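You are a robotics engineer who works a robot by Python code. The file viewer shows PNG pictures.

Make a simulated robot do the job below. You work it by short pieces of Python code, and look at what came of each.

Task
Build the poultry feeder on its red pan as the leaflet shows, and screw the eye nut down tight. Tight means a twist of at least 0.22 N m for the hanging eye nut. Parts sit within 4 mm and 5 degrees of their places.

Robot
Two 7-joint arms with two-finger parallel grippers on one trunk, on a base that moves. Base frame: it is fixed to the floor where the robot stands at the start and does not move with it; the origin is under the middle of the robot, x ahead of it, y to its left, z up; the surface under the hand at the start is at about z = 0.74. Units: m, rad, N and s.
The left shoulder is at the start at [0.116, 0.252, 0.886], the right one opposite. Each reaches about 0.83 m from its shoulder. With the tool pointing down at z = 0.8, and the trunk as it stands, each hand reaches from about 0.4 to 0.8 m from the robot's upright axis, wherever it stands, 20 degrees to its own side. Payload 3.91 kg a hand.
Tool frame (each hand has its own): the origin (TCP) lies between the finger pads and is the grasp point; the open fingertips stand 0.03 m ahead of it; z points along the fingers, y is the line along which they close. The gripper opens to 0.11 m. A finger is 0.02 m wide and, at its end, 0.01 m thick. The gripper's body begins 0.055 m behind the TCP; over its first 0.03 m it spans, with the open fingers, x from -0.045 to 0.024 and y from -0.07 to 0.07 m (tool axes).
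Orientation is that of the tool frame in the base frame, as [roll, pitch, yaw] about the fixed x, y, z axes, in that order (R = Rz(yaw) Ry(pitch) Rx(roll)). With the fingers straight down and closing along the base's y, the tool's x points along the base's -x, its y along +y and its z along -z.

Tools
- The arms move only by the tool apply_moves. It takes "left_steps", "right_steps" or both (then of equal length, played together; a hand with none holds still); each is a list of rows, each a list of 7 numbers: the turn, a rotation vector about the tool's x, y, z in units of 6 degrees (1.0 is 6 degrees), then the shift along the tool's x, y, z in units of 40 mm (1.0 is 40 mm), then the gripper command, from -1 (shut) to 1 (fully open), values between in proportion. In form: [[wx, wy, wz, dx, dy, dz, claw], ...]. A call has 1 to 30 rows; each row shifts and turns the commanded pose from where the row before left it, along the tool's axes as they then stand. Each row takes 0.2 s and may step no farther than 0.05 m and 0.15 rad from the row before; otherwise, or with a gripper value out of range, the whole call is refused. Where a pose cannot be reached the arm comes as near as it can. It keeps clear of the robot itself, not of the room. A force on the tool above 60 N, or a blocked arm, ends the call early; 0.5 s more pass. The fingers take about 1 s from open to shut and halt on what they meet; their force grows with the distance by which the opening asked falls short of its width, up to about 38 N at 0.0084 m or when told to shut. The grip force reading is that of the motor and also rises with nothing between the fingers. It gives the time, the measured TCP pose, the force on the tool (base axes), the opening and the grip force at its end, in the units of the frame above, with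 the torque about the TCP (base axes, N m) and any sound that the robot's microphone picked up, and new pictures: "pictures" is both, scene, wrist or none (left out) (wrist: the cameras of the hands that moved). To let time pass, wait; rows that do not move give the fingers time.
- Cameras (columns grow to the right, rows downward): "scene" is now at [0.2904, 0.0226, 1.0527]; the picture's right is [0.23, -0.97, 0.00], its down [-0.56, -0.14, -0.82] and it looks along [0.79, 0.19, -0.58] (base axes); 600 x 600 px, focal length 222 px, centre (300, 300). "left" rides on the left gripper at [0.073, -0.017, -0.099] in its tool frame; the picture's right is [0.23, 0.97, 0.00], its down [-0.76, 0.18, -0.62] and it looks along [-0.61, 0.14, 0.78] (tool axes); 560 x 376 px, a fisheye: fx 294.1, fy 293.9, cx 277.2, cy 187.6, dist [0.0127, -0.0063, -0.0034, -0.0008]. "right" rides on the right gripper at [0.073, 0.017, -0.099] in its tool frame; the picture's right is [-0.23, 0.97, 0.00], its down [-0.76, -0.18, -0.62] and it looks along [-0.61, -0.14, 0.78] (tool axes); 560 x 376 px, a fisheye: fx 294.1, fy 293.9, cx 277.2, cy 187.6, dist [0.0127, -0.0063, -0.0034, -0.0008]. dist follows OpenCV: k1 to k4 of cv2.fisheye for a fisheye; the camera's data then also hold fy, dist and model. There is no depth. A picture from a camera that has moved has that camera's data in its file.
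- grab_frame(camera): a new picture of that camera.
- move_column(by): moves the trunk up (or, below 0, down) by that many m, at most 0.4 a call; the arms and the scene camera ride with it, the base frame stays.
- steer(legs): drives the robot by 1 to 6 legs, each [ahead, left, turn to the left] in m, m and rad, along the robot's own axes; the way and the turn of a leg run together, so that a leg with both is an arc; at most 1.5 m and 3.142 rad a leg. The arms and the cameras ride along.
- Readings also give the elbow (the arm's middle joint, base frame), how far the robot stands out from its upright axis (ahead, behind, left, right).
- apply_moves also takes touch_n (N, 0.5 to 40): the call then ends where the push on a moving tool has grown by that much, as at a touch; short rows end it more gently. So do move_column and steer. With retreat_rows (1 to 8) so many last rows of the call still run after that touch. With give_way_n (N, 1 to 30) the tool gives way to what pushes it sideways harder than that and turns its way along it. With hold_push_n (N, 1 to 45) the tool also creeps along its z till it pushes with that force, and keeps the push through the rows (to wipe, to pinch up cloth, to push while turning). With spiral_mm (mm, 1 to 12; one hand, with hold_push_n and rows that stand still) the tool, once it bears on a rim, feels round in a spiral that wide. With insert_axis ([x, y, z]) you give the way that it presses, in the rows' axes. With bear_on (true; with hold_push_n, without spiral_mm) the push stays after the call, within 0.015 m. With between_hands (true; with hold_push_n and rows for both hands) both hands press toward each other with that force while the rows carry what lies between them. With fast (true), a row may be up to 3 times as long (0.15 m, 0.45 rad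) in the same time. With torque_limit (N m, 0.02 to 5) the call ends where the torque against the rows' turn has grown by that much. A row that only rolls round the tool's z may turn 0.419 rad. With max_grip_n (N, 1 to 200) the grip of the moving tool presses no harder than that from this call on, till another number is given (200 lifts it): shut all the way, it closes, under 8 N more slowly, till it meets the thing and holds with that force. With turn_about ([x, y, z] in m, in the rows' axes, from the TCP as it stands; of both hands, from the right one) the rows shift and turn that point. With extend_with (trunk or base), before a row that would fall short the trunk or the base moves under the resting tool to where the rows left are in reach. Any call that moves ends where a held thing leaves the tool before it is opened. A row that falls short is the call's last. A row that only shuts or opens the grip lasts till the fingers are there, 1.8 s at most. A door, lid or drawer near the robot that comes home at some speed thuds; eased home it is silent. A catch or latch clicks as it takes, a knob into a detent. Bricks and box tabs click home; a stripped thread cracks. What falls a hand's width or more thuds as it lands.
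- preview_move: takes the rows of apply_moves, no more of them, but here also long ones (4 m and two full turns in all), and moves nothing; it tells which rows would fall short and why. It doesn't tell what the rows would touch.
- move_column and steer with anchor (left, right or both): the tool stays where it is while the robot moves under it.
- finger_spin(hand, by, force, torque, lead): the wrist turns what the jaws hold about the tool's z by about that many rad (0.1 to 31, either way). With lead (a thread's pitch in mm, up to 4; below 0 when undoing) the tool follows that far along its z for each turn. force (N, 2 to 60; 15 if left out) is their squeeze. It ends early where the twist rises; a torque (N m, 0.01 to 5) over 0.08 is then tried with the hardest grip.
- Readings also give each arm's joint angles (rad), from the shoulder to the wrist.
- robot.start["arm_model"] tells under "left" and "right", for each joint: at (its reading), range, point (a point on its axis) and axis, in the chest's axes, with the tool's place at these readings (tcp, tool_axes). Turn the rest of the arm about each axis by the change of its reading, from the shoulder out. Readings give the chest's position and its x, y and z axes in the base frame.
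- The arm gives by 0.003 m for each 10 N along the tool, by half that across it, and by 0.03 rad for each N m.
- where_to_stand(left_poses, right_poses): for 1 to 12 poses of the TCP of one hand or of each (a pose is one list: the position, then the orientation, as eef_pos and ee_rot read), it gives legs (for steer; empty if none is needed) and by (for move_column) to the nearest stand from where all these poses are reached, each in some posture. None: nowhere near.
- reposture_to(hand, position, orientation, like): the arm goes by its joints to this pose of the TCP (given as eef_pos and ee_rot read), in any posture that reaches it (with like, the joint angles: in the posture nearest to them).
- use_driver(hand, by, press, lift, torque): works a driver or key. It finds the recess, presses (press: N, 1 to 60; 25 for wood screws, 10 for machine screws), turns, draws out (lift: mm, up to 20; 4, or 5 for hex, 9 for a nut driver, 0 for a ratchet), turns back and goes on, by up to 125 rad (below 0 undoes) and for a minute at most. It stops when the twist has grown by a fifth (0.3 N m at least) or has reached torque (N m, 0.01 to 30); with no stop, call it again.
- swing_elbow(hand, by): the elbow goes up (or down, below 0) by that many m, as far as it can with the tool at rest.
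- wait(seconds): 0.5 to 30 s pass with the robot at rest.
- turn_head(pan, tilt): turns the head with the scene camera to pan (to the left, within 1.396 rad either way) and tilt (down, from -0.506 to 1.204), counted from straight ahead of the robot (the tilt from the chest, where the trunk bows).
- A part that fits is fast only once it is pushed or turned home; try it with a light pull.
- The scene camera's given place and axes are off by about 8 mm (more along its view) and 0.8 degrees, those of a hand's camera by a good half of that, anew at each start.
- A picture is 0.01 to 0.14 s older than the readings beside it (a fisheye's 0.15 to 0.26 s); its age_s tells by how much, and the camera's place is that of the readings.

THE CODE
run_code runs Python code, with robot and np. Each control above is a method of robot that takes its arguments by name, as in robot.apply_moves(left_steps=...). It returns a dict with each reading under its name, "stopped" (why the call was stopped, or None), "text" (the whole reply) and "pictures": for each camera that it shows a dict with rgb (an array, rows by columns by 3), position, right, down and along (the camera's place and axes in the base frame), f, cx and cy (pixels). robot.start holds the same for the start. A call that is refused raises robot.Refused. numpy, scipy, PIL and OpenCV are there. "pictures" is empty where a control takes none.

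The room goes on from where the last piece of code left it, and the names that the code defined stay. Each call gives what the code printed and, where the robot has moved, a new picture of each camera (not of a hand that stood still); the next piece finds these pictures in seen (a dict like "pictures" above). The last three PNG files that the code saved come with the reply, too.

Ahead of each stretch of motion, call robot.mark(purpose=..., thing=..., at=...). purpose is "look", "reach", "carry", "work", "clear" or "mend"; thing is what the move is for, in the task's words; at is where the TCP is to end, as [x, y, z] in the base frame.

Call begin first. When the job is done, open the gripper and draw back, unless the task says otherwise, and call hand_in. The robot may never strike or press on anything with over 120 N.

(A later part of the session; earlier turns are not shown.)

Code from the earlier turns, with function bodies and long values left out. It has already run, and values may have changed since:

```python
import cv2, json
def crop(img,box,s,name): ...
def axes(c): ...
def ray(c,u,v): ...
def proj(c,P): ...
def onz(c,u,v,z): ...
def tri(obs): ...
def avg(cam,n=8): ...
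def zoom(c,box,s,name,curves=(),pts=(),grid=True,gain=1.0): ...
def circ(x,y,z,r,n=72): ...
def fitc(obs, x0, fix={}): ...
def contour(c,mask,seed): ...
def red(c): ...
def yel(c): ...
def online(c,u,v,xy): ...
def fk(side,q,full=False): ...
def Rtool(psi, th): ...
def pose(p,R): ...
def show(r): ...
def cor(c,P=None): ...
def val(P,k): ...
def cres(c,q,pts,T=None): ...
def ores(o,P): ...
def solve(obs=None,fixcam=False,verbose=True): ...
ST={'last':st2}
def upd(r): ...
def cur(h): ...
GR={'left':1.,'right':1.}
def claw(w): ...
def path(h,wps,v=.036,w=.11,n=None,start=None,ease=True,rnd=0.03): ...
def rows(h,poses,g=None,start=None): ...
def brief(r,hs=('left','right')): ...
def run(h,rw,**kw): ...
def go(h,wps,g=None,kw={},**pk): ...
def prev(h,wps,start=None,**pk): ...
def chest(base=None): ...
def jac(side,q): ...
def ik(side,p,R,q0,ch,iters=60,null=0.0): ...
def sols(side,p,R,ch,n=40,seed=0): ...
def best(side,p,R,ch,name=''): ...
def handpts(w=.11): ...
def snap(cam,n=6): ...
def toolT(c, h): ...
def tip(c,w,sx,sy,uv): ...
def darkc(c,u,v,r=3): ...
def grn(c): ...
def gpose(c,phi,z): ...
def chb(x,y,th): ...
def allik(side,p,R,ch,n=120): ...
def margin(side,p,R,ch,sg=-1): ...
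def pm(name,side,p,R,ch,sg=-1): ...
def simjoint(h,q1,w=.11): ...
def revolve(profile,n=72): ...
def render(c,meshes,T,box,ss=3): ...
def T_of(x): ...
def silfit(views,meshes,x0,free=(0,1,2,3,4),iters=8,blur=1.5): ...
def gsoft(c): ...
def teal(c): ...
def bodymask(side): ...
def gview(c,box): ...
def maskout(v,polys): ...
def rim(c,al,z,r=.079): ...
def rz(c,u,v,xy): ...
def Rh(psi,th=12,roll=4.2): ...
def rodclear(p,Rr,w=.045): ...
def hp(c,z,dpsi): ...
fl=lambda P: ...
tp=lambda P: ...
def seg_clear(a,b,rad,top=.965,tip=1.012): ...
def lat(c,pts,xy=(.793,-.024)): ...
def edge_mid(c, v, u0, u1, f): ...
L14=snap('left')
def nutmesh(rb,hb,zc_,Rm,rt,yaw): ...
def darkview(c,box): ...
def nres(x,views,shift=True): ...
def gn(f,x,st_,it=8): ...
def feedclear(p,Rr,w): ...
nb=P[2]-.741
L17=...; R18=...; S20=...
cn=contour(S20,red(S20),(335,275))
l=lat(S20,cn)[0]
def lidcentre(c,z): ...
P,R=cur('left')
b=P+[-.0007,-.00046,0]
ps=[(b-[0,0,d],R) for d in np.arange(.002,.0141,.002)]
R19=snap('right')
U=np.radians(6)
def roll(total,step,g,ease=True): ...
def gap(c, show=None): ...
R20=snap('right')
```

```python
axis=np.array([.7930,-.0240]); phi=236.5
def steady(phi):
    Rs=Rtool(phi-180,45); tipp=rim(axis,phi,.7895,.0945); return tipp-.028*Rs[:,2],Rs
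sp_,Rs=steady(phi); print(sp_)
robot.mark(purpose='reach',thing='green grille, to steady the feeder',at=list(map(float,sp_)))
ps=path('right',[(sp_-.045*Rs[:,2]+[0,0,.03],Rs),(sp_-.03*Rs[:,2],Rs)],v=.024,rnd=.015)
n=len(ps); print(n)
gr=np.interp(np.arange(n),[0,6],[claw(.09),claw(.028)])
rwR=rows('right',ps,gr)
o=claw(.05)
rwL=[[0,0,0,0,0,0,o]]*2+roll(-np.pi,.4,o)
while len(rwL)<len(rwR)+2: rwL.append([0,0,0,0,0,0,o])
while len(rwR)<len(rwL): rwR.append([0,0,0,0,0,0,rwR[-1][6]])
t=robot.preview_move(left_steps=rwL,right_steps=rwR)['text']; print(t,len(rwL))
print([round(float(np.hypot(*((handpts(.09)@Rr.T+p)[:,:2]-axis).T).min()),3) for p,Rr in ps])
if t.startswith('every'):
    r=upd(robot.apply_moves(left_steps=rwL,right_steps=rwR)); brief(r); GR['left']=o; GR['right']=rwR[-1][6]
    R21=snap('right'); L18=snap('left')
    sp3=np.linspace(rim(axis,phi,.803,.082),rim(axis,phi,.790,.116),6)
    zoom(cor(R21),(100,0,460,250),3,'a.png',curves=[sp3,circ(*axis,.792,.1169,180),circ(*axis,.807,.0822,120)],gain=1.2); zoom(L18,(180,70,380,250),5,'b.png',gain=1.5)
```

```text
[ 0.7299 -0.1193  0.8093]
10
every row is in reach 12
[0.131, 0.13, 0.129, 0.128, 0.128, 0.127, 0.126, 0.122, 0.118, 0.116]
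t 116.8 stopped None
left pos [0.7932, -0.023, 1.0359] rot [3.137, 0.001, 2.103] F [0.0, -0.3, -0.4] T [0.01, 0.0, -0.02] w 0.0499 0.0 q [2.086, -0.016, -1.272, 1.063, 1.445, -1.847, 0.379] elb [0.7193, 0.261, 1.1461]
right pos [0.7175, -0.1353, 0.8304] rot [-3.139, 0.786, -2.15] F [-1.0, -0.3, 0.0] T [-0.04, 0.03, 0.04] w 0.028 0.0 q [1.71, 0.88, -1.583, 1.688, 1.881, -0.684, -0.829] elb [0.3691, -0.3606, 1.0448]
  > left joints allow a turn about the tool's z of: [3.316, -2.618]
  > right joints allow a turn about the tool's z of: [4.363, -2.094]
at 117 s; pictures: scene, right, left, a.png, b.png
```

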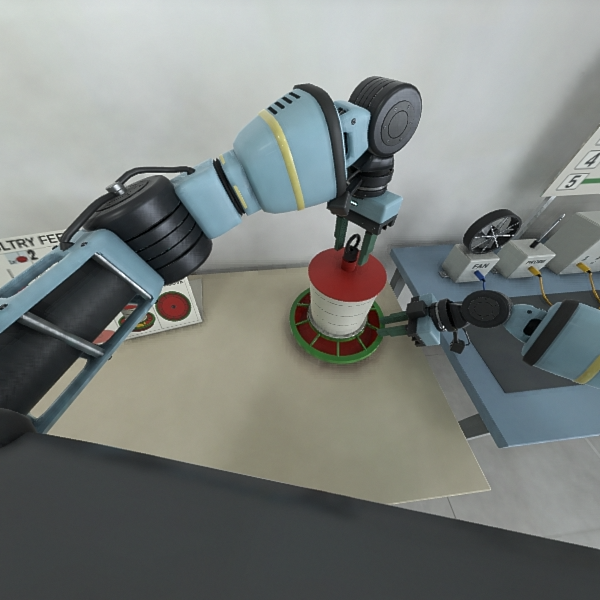

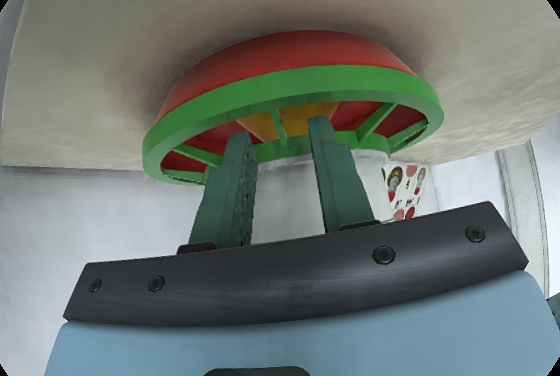

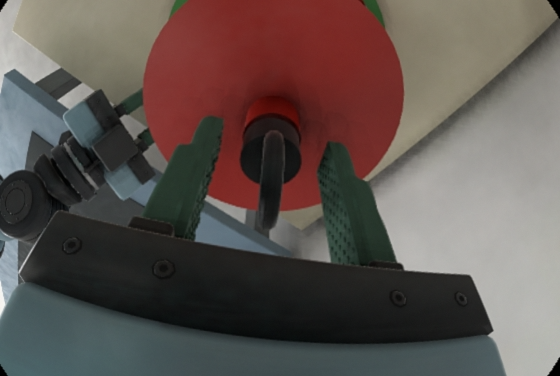

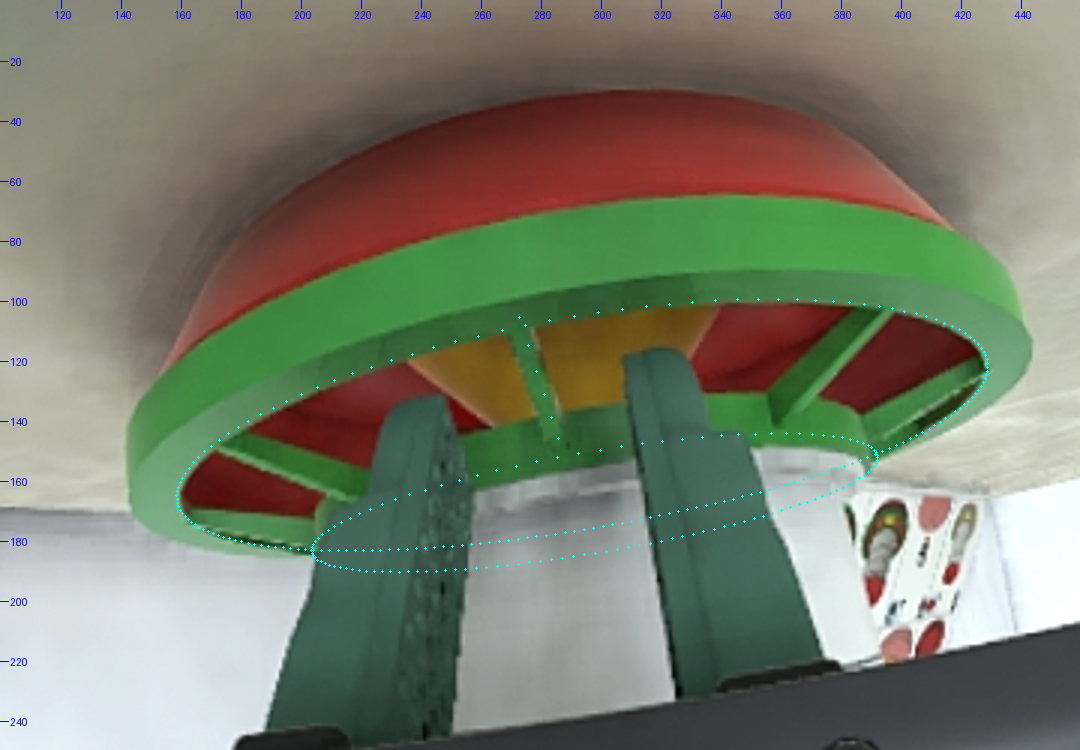

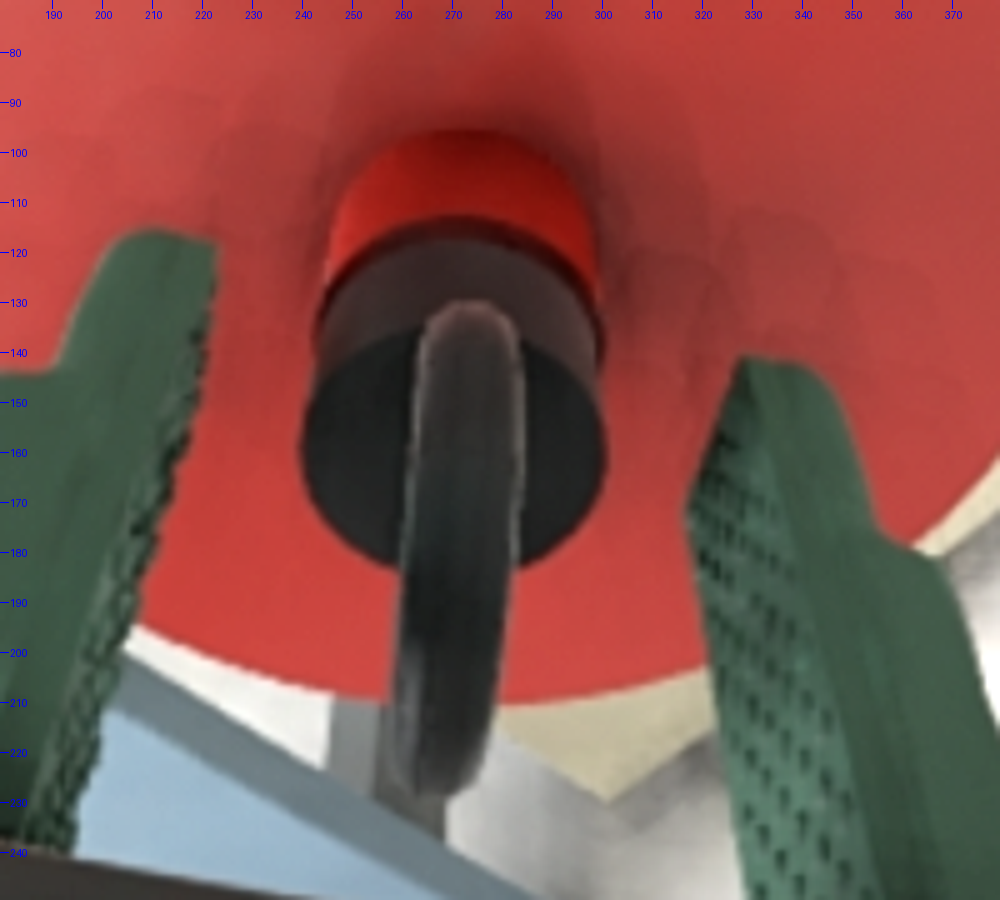

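```python
sp2=sp_+[0,0,.001]
ps=path('right',[(sp2,Rs)],v=.005,ease=False)
r=run('right',rows('right',ps,np.linspace(claw(.026),claw(.016),len(ps))),touch_n=3)
r=run('right',[[0,0,0,0,0,0,-1]],max_grip_n=20)
```

```text
t 118.7 stopped None
right pos [0.7298, -0.1193, 0.8103] rot [3.141, 0.786, -2.158] F [0.0, 0.5, -0.2] T [0.0, 0.04, 0.01] w 0.016 0.0 q [1.679, 0.813, -1.592, 1.635, 1.85, -0.651, -0.812] elb [0.3845, -0.3507, 1.0341]
  > right joints allow a turn about the tool's z of: [4.363, -2.094]
t 120.1 stopped None
right pos [0.7298, -0.1193, 0.8103] rot [3.141, 0.786, -2.156] F [-0.6, 0.5, 0.3] T [0.0, 0.01, 0.04] w 0.0034 19.5 q [1.679, 0.813, -1.59, 1.635, 1.852, -0.653, -0.815] elb [0.3845, -0.3507, 1.0341]
  > right joints allow a turn about the tool's z of: [4.363, -2.094]
at 120 s; pictures: scene, right
```

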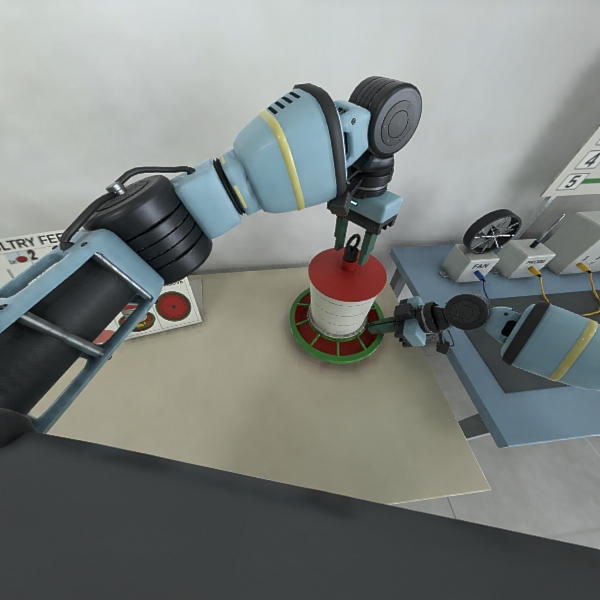

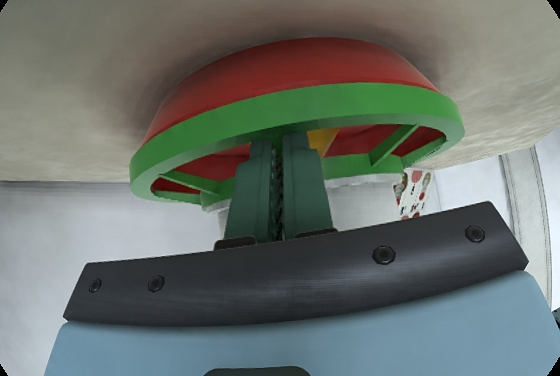

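```python
robot.mark(purpose='work',thing='hanging eye nut',at=[.793,-.025,1.034])
TURN=[5.2]
def j7(): return ST['last']['left_joint angles'][6]
def stroke(step=.33,lim=.12,grip=14,ang=np.pi):
    r=upd(robot.apply_moves(left_steps=[[0,0,0,0,0,0,-1]],max_grip_n=grip)); GR['left']=-1
    y0=j7(); print('grip',r['left_grip_width'],r['left_grip_force'],'F',r['left_force'],'T',r['left_ft_torque'])
    r=upd(robot.apply_moves(left_steps=roll(ang,step,-1),torque_limit=lim)); TURN.append(y0-j7())
    print('turned',round(TURN[-1],2),'total',round(sum(TURN),2),'stop',r['stopped'],'pos',r['left_eef_pos'],'F',r['left_force'],'T',r['left_ft_torque'],'RF',r['right_force'],'RT',r['right_ft_torque'],'q',r['left_joint angles'])
    for l in r['text'].split('\n'):
        if 'sound' in l or 'heard' in l or 'crack' in l: print(l)
    return r
def back(ang=np.pi,dz=0.):
    rw=[[0,0,0,0,0,dz/.04,o]]+([[0,0,0,0,0,0,o]] if dz else [])+roll(-ang,.41,o)
    r=upd(robot.apply_moves(left_steps=rw)); GR['left']=o; return r
r=stroke()
L19=snap('left',3); zoom(L19,(200,80,350,250),5,'a.png',gain=1.5)
```

```text
grip 0.0273 11.1 F [0.2, -0.2, -0.1] T [0.0, 0.0, 0.0]
turned 3.14 total 8.34 stop None pos [0.7928, -0.0233, 1.0355] F [-0.7, -0.1, -0.1] T [0.01, -0.06, -0.01] RF [-0.3, 0.1, 0.1] RT [-0.02, 0.01, 0.06] q [2.114, -0.005, -1.321, 1.065, 1.501, -1.813, -2.765]
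at 126 s; pictures: scene, left, a.png
```

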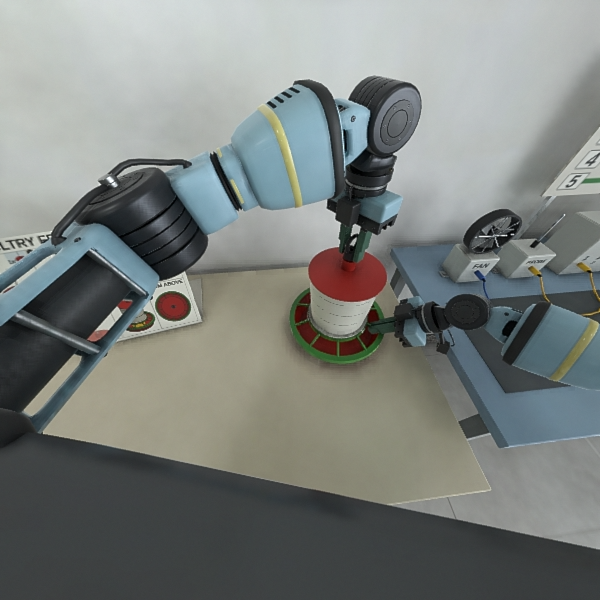

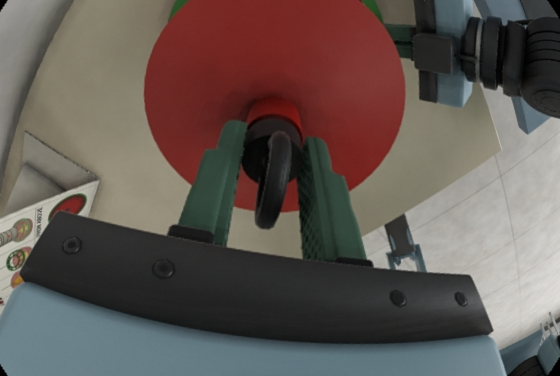

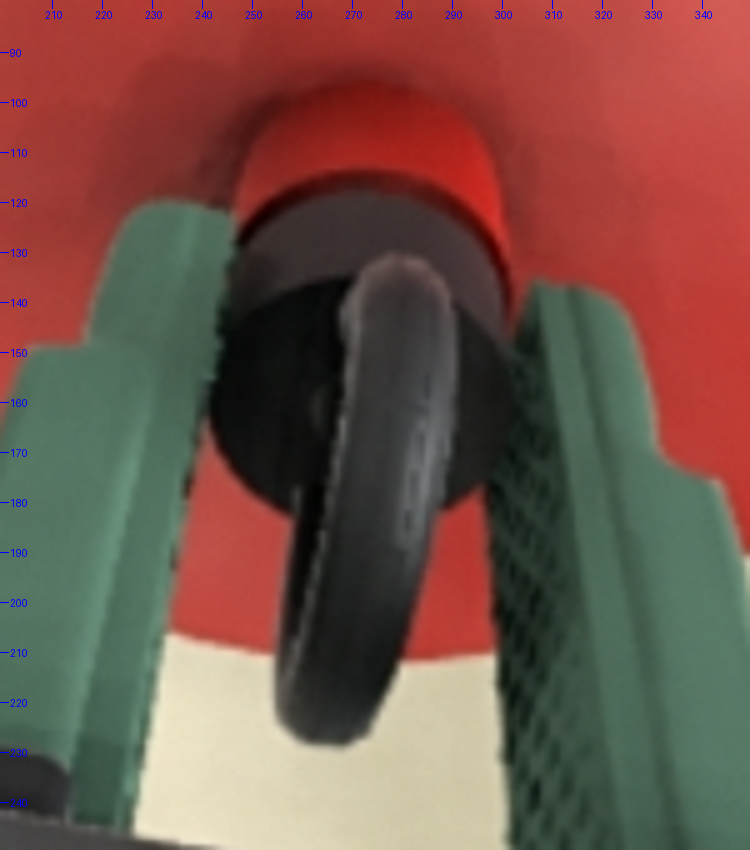

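```python
def edges(c):
    a=c['rgb'].astype(float)[105:128,270:277].mean(1); rr=a[:,0]; gg=a[:,1]
    return np.round(rr).astype(int)
for i in range(3):
    back(dz=.0006)
    r=stroke(step=.3)
    c=snap('left',3); print(edges(c))
    if r['stopped']: break
zoom(c,(200,80,350,250),5,'a.png',gain=1.5)
S21=snap('scene'); zoom(S21,(320,215,385,285),12,'b.png',gain=1.3)
```

```text
grip 0.0272 11.6 F [0.3, -0.1, 0.5] T [0.02, 0.04, 0.0]
turned 3.14 total 11.48 stop None pos [0.793, -0.0245, 1.0352] F [0.4, 0.1, 0.2] T [0.01, 0.0, 0.05] RF [-1.1, 0.5, 1.0] RT [0.01, 0.01, -0.02] q [2.129, -0.003, -1.344, 1.061, 1.525, -1.803, -2.763]
[ 89  92  94  96  98 100 100  93  77  61  54  49  46  43  38  37  37  36  36  36  35  35  36]
grip 0.0274 11.3 F [1.0, 0.6, 1.1] T [0.02, 0.01, 0.0]
turned 3.14 total 14.62 stop None pos [0.7935, -0.0246, 1.0342] F [-0.5, -0.1, -0.2] T [0.0, 0.04, 0.01] RF [-0.1, -0.6, -0.2] RT [0.03, -0.02, 0.01] q [2.11, -0.005, -1.339, 1.059, 1.511, -1.803, -2.759]
[ 89  92  95  97  99 102 104 103  97  67  47  40  40  43  41  39  39  38  38  37  37  37  37]
grip 0.0274 11.4 F [0.1, -0.9, -0.1] T [-0.02, 0.01, -0.02]
turned 3.14 total 17.76 stop None pos [0.7925, -0.0247, 1.0332] F [-0.9, -0.9, 0.4] T [-0.03, -0.01, 0.06] RF [-0.2, -0.1, 0.5] RT [0.05, -0.02, 0.05] q [2.124, -0.003, -1.347, 1.059, 1.525, -1.798, -2.761]
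[85 87 90 92 93 95 96 97 97 92 75 60 54 50 44 40 38 38 37 36 36 36 36]
at 150 s; pictures: scene, a.png, b.png
```

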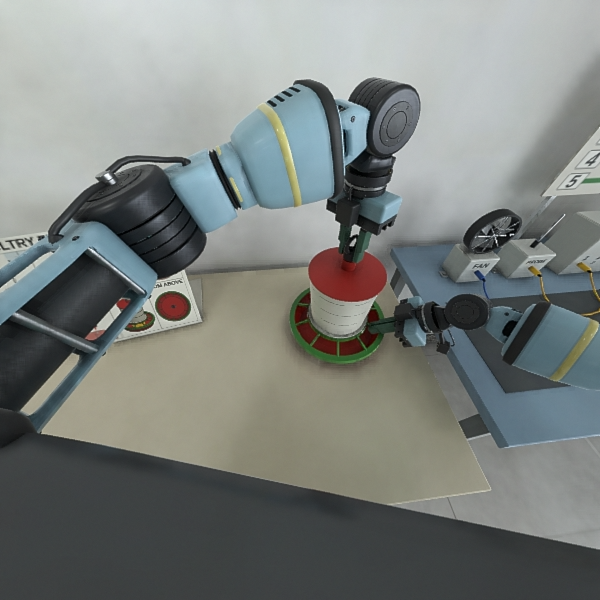

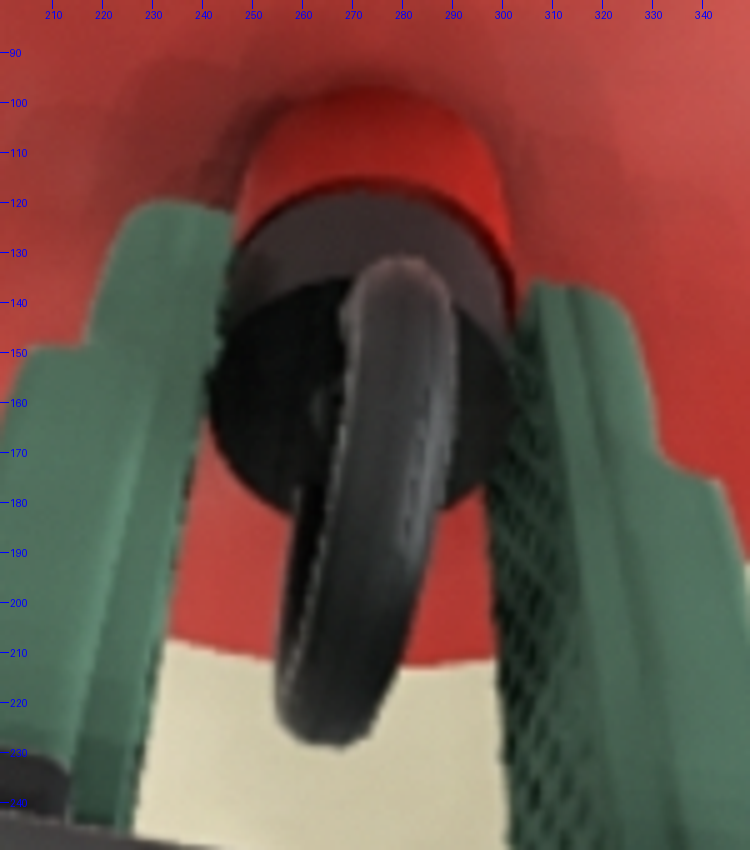

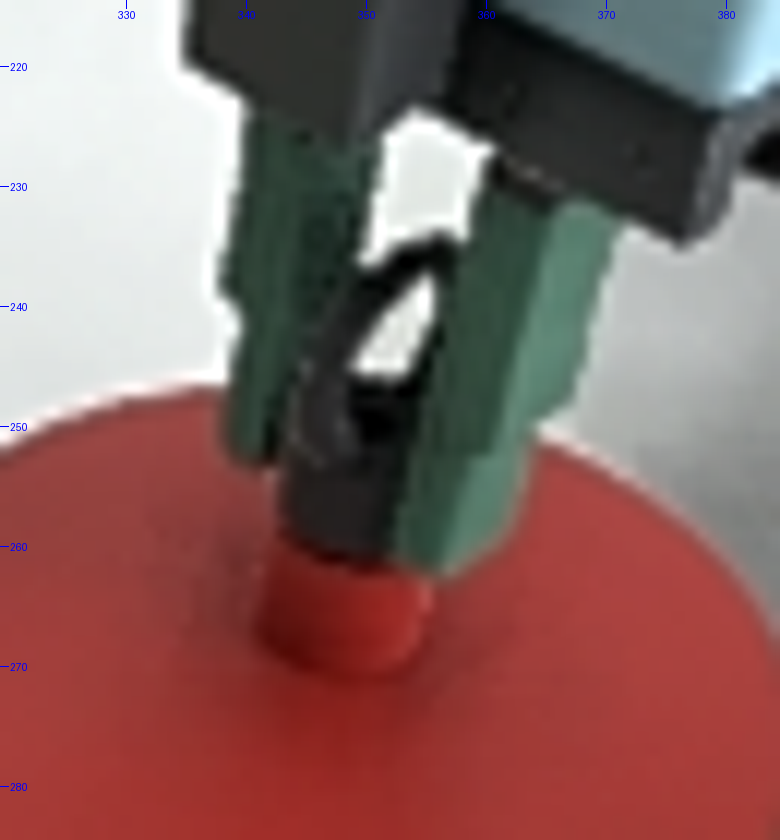

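```python
for i in range(2):
    back(dz=.0004)
    r=stroke(step=.22)
    c=snap('left',3); print(edges(c))
    if r['stopped']: break
zoom(c,(200,80,350,250),5,'a.png',gain=1.5)
print(r['text'])
```

```text
grip 0.0271 11.0 F [0.4, -0.3, 0.1] T [-0.04, 0.0, -0.05]
turned 3.15 total 20.91 stop None pos [0.7924, -0.0243, 1.033] F [-0.5, -0.5, -0.6] T [0.03, -0.03, 0.03] RF [-0.3, -0.3, -0.5] RT [0.01, -0.04, -0.03] q [2.107, -0.002, -1.335, 1.066, 1.504, -1.803, -2.763]
[ 96  99 102 105 107 109 111 112 113 101  77  58  52  50  45  43  43  42  42  41  42  41  41]
grip 0.0274 11.1 F [-0.3, 0.0, 0.1] T [0.01, -0.01, -0.02]
turned 3.15 total 24.05 stop None pos [0.7942, -0.0244, 1.0338] F [0.3, 0.3, 0.6] T [0.02, 0.04, -0.02] RF [-0.4, 0.0, -0.4] RT [0.0, -0.01, 0.01] q [2.103, -0.003, -1.323, 1.065, 1.496, -1.81, -2.763]
[ 90  93  96 101 103 106 107 109 112 107  83  59  50  48  43  41  42  41  40  40  39  39  39]
t: 168.4
left_eef_pos: [0.7942, -0.0244, 1.0338]
left_ee_rot: [3.14, 0.001, -1.041]
left_force: [0.3, 0.3, 0.6]
left_ft_torque: [0.02, 0.04, -0.02]
left_grip_width: 0.0274
left_grip_force: 11.1
left_joint angles: [2.103, -0.003, -1.323, 1.065, 1.496, -1.81, -2.763]
left_elbow: [0.7192, 0.2675, 1.1541]
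right_eef_pos: [0.7298, -0.1193, 0.8103]
right_ee_rot: [-3.141, 0.787, -2.158]
right_force: [-0.4, 0.0, -0.4]
right_ft_torque: [0.0, -0.01, 0.01]
right_grip_width: 0.0035
right_grip_force: 19.8
right_joint angles: [1.676, 0.812, -1.59, 1.634, 1.854, -0.651, -0.819]
right_elbow: [0.3833, -0.3475, 1.0345]
left joints allow a turn about the tool's z of: [0.175, -5.76]
trunk travel left (down, up): [-0.391, 0.124]
robot x, y, heading: [0.2705, 0.1969, -0.356]
stands out: [0.662, 0.294, 0.312, 0.541]
chest position: [0.3148, 0.1803, 1.1364]
chest axes: [[0.8311, -0.3076, -0.4633], [0.347, 0.9379, 0.0], [0.4345, -0.1608, 0.8862]]
head pan, tilt: [0.168, 0.883]
at 168 s; pictures: scene, a.png
```

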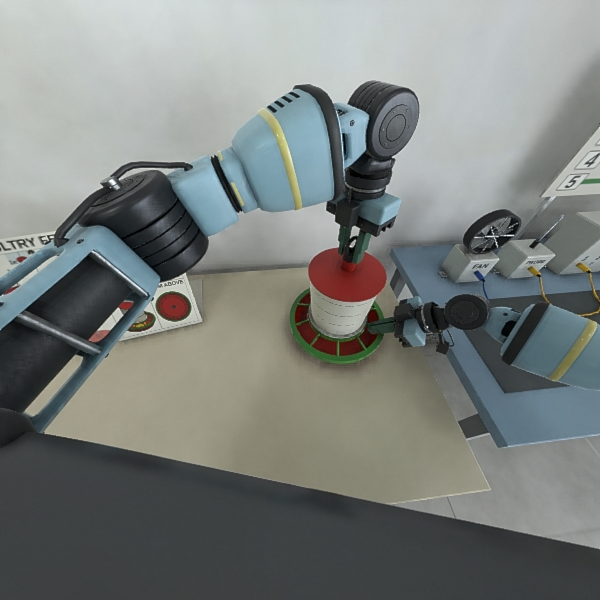

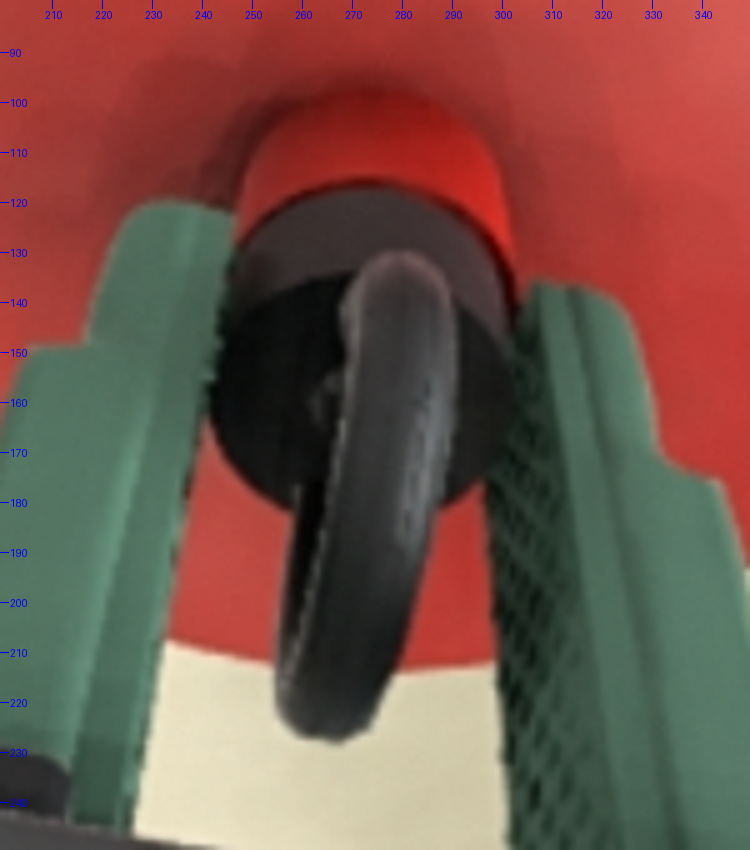

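```python
back()
r=stroke(step=.2)
c=snap('left',3); print(edges(c)); zoom(c,(200,80,350,250),5,'a.png',gain=1.5)
```

```text
grip 0.0273 11.1 F [1.0, -0.3, 2.9] T [0.05, 0.03, 0.03]
turned 1.12 total 25.18 stop stopped in row 8 (left hand): the torque grew by the amount asked; the commanded pose is now the measured one pos [0.793, -0.024, 1.0339] F [0.1, 0.1, 1.1] T [-0.02, 0.07, 0.02] RF [-0.9, 0.5, -0.6] RT [0.02, 0.0, 0.03] q [2.086, -0.01, -1.299, 1.061, 1.468, -1.827, -0.738]
[77 78 81 84 86 88 90 92 92 94 90 71 47 40 35 34 34 34 33 33 33 33 32]
at 176 s; pictures: scene, left, a.png
```

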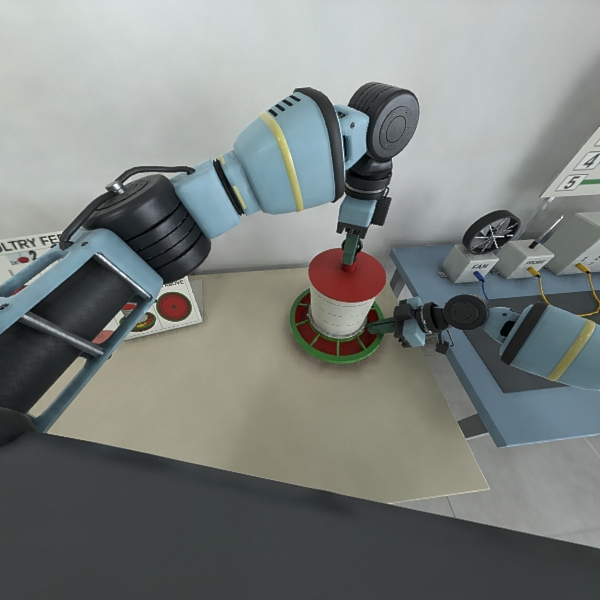

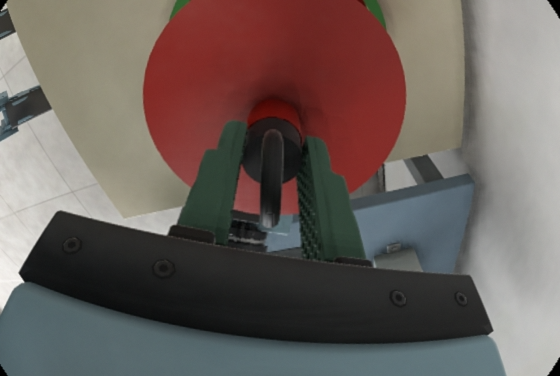

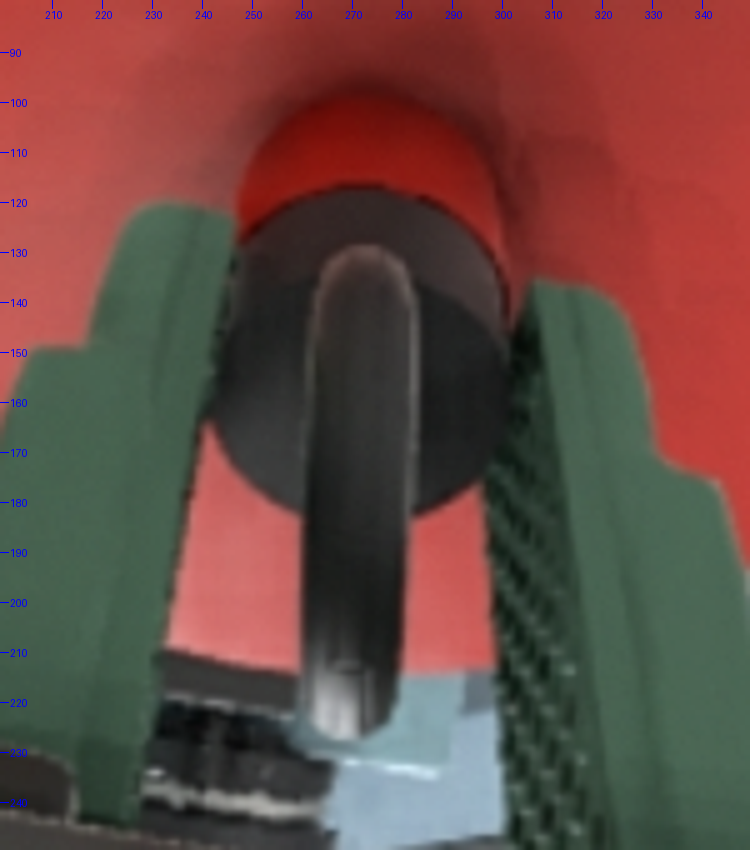

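```python
Z=[0,0,0,0,0,0,-1]
r=upd(robot.apply_moves(left_steps=[Z,Z,Z],max_grip_n=200)); print(r['left_grip_force'],r['left_ft_torque'],r['left_force'],r['right_force'],j7())
def nudge(a,n):
    r=upd(robot.apply_moves(left_steps=[[0,0,a/n/U,0,0,0,-1]]*n+[Z]*3,torque_limit=.34))
    print('j7',j7(),'yaw',r['left_ee_rot'][2],'T',r['left_ft_torque'],'F',r['left_force'],'RF',r['right_force'],'RT',r['right_ft_torque'],r['stopped']); return r
r=nudge(.08,4); print(r['text'])
```

```text
37.9 [-0.03, 0.03, -0.01] [-0.1, 0.3, 0.1] [0.5, -0.1, 0.2] -0.738
j7 -0.812 yaw 0.912 T [0.01, 0.0, 0.1] F [0.6, -0.6, -0.4] RF [-0.6, -0.4, -0.5] RT [-0.01, 0.01, 0.04] None
t: 178.1
left_eef_pos: [0.793, -0.024, 1.0339]
left_ee_rot: [-3.141, -0.001, 0.912]
left_force: [0.6, -0.6, -0.4]
left_mean force: [0.22, -0.19, -0.28]
left_ft_torque: [0.01, 0.0, 0.1]
left_grip_width: 0.0264
left_grip_force: 37.8
left_joint angles: [2.086, -0.01, -1.299, 1.061, 1.466, -1.827, -0.812]
left_elbow: [0.7173, 0.2676, 1.1485]
right_eef_pos: [0.7297, -0.1193, 0.8103]
right_ee_rot: [-3.141, 0.786, -2.159]
right_force: [-0.6, -0.4, -0.5]
right_mean force: [-0.7, -0.24, 0.08]
right_ft_torque: [-0.01, 0.01, 0.04]
right_grip_width: 0.0035
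right_grip_force: 19.1
right_joint angles: [1.67, 0.81, -1.592, 1.628, 1.854, -0.649, -0.822]
right_elbow: [0.3872, -0.3489, 1.0374]
left joints allow a turn about the tool's z of: [2.094, -3.84]
trunk travel left (down, up): [-0.393, 0.121]
robot x, y, heading: [0.2705, 0.1969, -0.356]
stands out: [0.629, 0.294, 0.312, 0.541]
chest position: [0.3145, 0.1802, 1.1381]
chest axes: [[0.8323, -0.308, -0.4608], [0.347, 0.9378, 0.0], [0.4322, -0.1599, 0.8875]]
head pan, tilt: [0.168, 0.883]
at 178 s; pictures: scene, left
```

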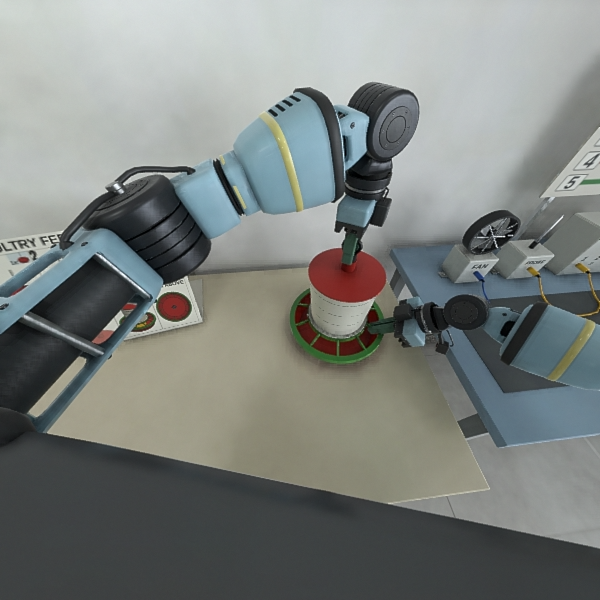

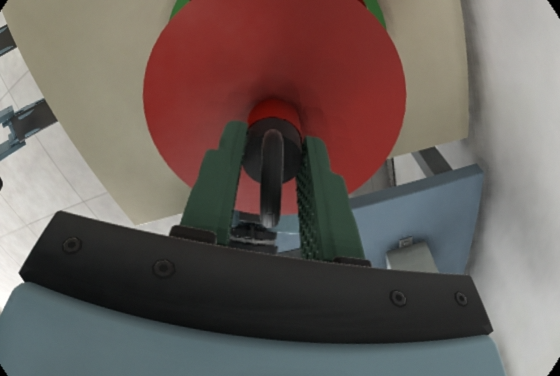

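```python
def nudge(a,n,lim):
    r=upd(robot.apply_moves(left_steps=[[0,0,a/n/U,0,0,0,-1]]*n+[Z]*2,torque_limit=lim))
    print('j7',j7(),'yaw',r['left_ee_rot'][2],'T',r['left_ft_torque'],'F',r['left_force'],'RF',r['right_force'],'RT',r['right_ft_torque'],r['stopped'])
    known=('t:','left_','right_','trunk travel','robot x','stands out','chest','head pan','left joints')
    print([l for l in r['text'].split('\n') if not l.startswith(known)]); return r
r=nudge(.15,5,.25)
c=snap('left',3); zoom(c,(200,80,350,250),5,'a.png',gain=1.5)
```

```text
j7 -0.963 yaw 0.764 T [-0.01, 0.04, 0.2] F [-0.3, 0.0, -0.3] RF [-0.5, -0.5, -0.3] RT [0.02, 0.0, 0.0] None
[]
at 180 s; pictures: scene, left, a.png
```

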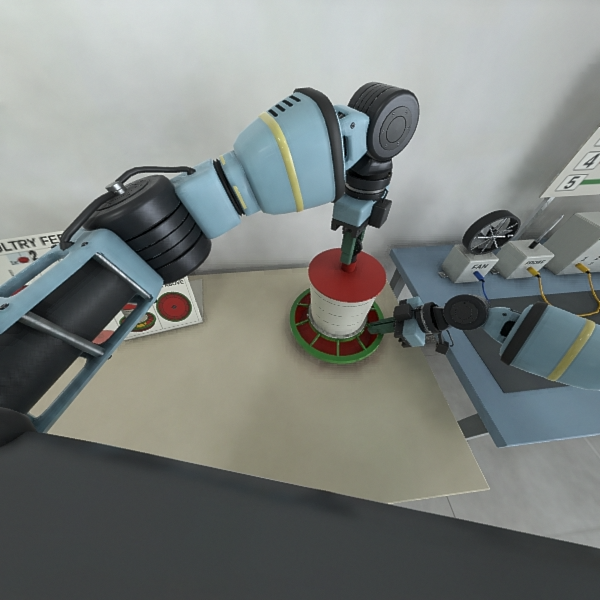

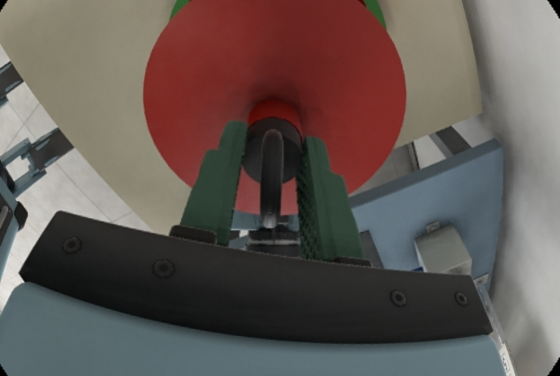

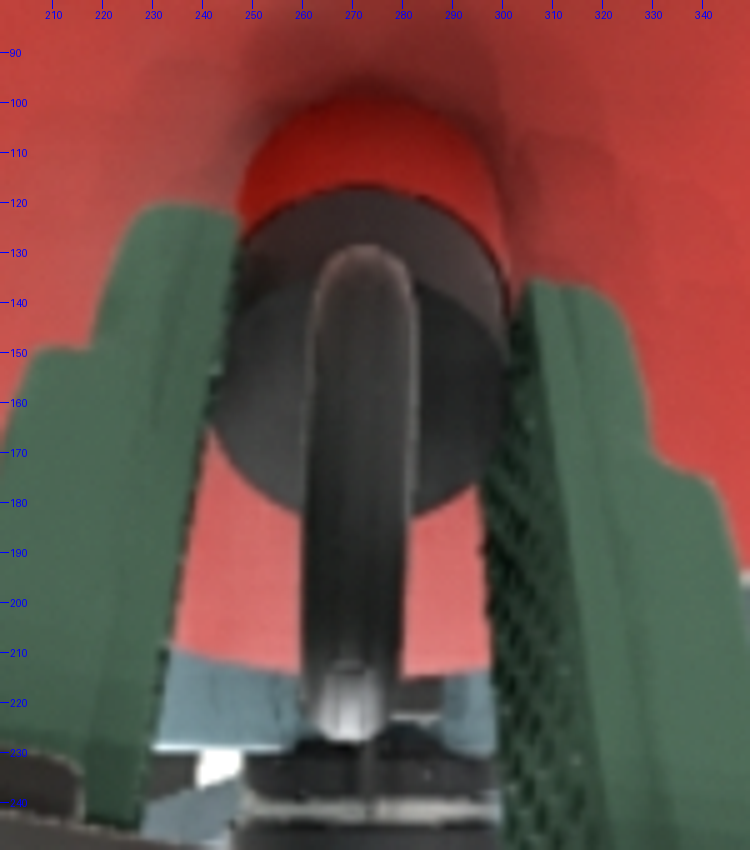

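```python
r=nudge(.2,6,.2)
c=snap('left',3); zoom(c,(200,80,350,250),5,'a.png',gain=1.5)
```

```text
j7 -1.157 yaw 0.567 T [0.03, -0.15, 0.14] F [0.0, 0.0, -0.3] RF [-0.9, 0.3, 0.4] RT [0.05, 0.01, -0.01] None
[]
at 183 s; pictures: scene, left, a.png
```

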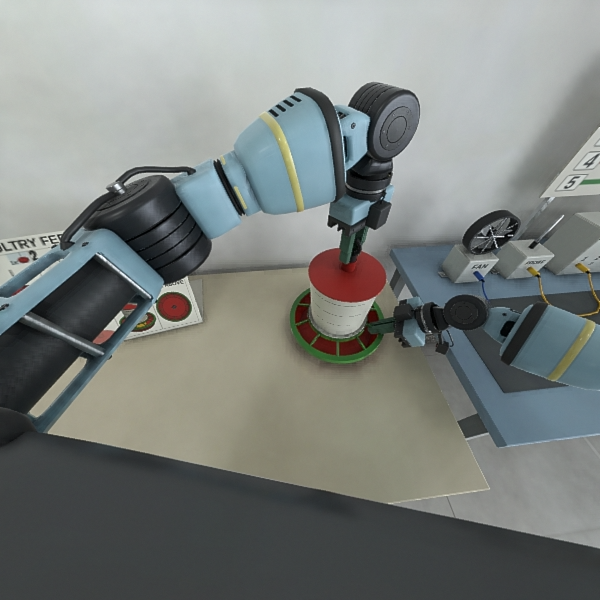

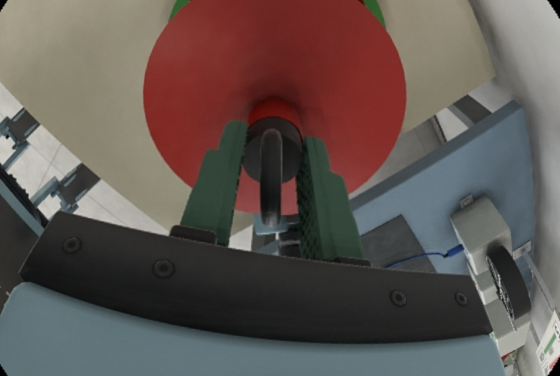

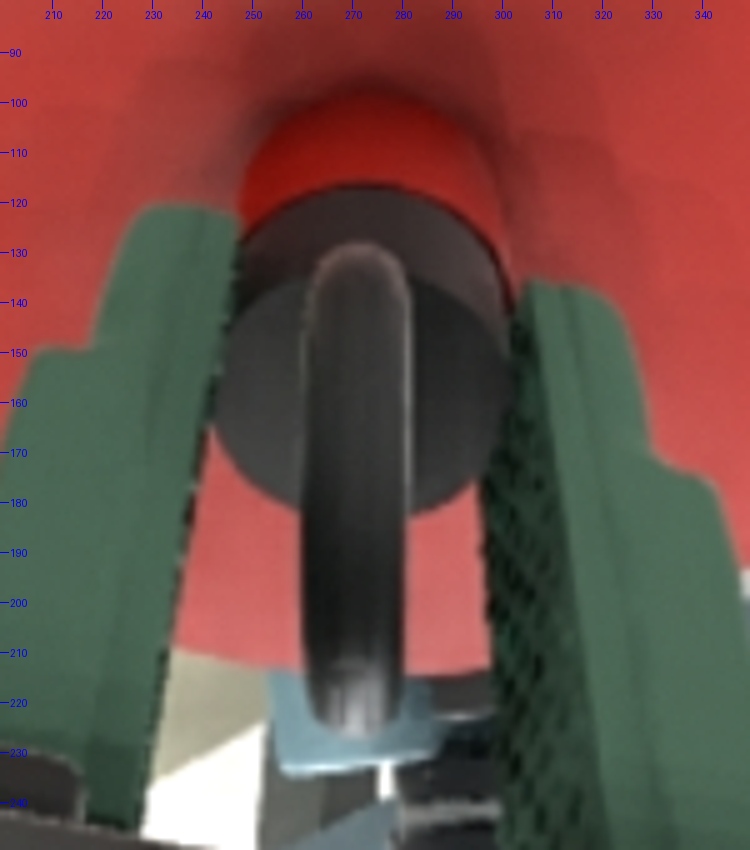

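```python
for i in range(3):
    r=upd(robot.wait(seconds=.5)); print(r['left_ft_torque'],r['left_force'],r.get('left_mean force'),'|',r['right_ft_torque'],r['right_force'],r.get('right_mean force'))
R22=snap('right',10); S22=snap('scene')
zoom(R22,(110,10,490,230),3,'a.png',gain=1.3); zoom(S22,(280,220,420,375),7,'b.png')
```

```text
[0.0, -0.09, 0.13] [-1.3, -0.5, 0.2] [-0.1, 0.34, 0.2] | [-0.05, 0.07, -0.02] [0.4, 0.6, -0.4] [-0.82, 0.61, 0.04]
[-0.07, -0.21, 0.1] [-0.7, -0.4, 0.3] [0.03, -0.32, 0.04] | [0.02, -0.02, -0.04] [-0.3, -0.3, 0.4] [-0.44, -0.09, 0.2]
[-0.1, 0.17, -0.03] [0.5, 1.0, 0.1] [0.32, 0.33, 0.09] | [0.02, -0.01, -0.03] [-0.6, 0.2, 0.7] [-0.77, 0.27, 0.25]
at 184 s; pictures: scene, a.png, b.png
```

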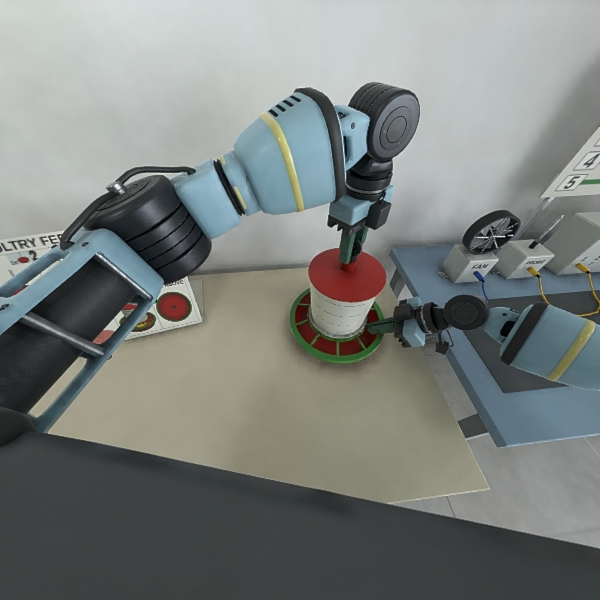

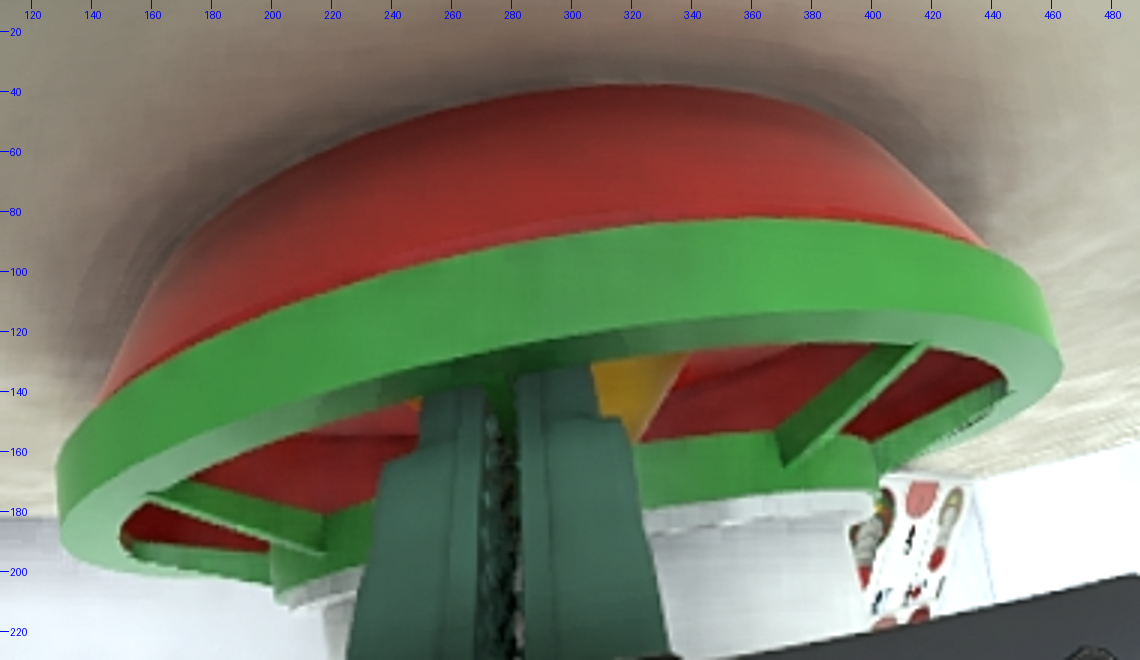

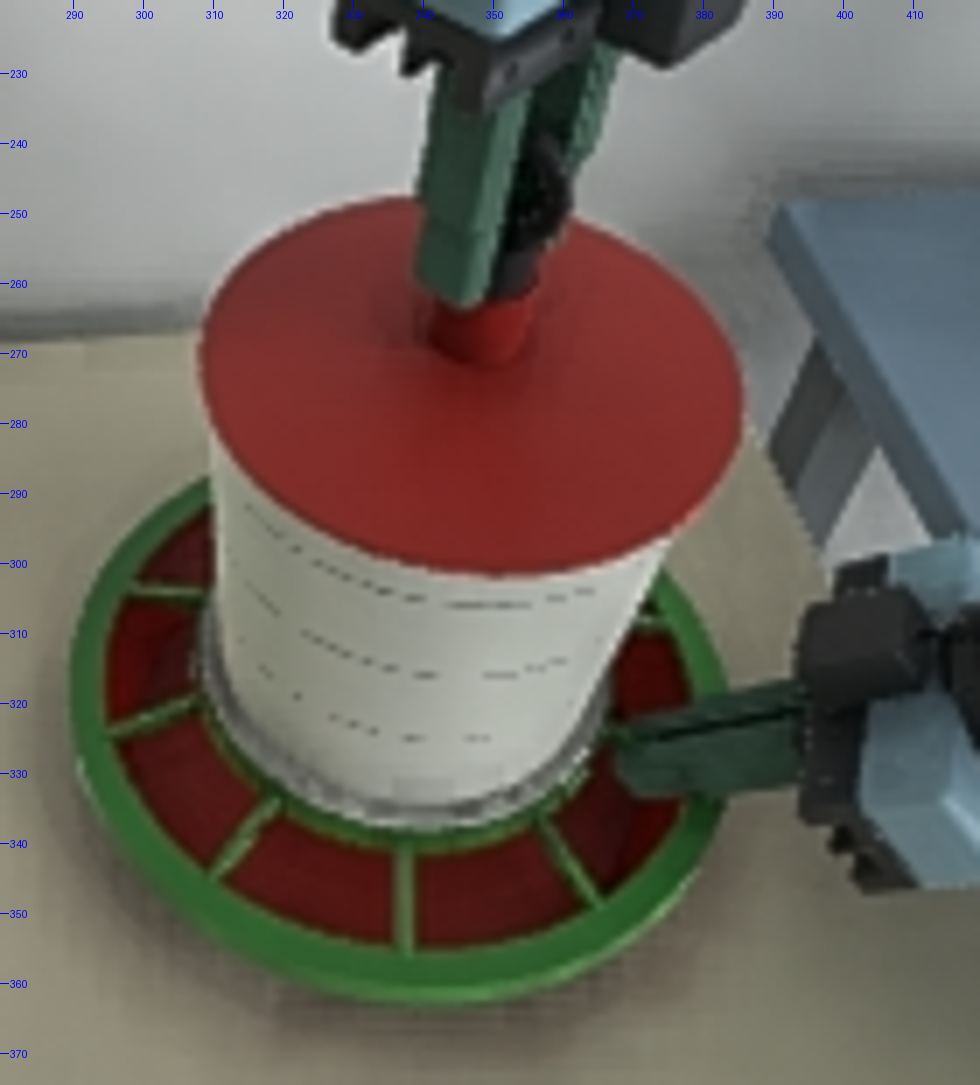

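```python
q0=j7()
r=upd(robot.apply_moves(left_steps=[[0,0,.045/U,0,0,0,-1]]*18,torque_limit=.32))
print('turned',q0-j7()); print(r['text'])
c=snap('left',3); zoom(c,(200,80,350,250),5,'a.png',gain=1.5)
R23=snap('right',10); zoom(R23,(110,10,490,230),3,'b.png',gain=1.3)
```

```text
turned 0.06400000000000006
t: 185.0
left_eef_pos: [0.793, -0.0245, 1.0339]
left_ee_rot: [3.141, -0.004, 0.497]
left_force: [-0.7, -0.3, 0.3]
left_ft_torque: [0.12, -0.13, -0.2]
left_grip_width: 0.0261
left_grip_force: 37.3
left_joint angles: [2.084, -0.012, -1.295, 1.061, 1.459, -1.829, -1.225]
left_elbow: [0.7169, 0.2639, 1.1498]
right_eef_pos: [0.7298, -0.1196, 0.8103]
right_ee_rot: [3.141, 0.784, -2.157]
right_force: [0.2, -1.2, -0.8]
right_ft_torque: [-0.02, 0.02, -0.02]
right_grip_width: 0.0035
right_grip_force: 19.1
right_joint angles: [1.67, 0.81, -1.592, 1.628, 1.855, -0.649, -0.822]
right_elbow: [0.3872, -0.3489, 1.0374]
left joints allow a turn about the tool's z of: [1.745, -4.189]
trunk travel left (down, up): [-0.393, 0.121]
robot x, y, heading: [0.2705, 0.1969, -0.356]
stands out: [0.626, 0.294, 0.312, 0.541]
chest position: [0.3145, 0.1802, 1.1381]
chest axes: [[0.8323, -0.308, -0.4608], [0.3471, 0.9378, 0.0], [0.4322, -0.16, 0.8875]]
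head pan, tilt: [0.168, 0.883]
stopped in row 3 (left hand): the torque grew by the amount asked; the commanded pose is now the measured one
at 185 s; pictures: scene, left, a.png, b.png
```

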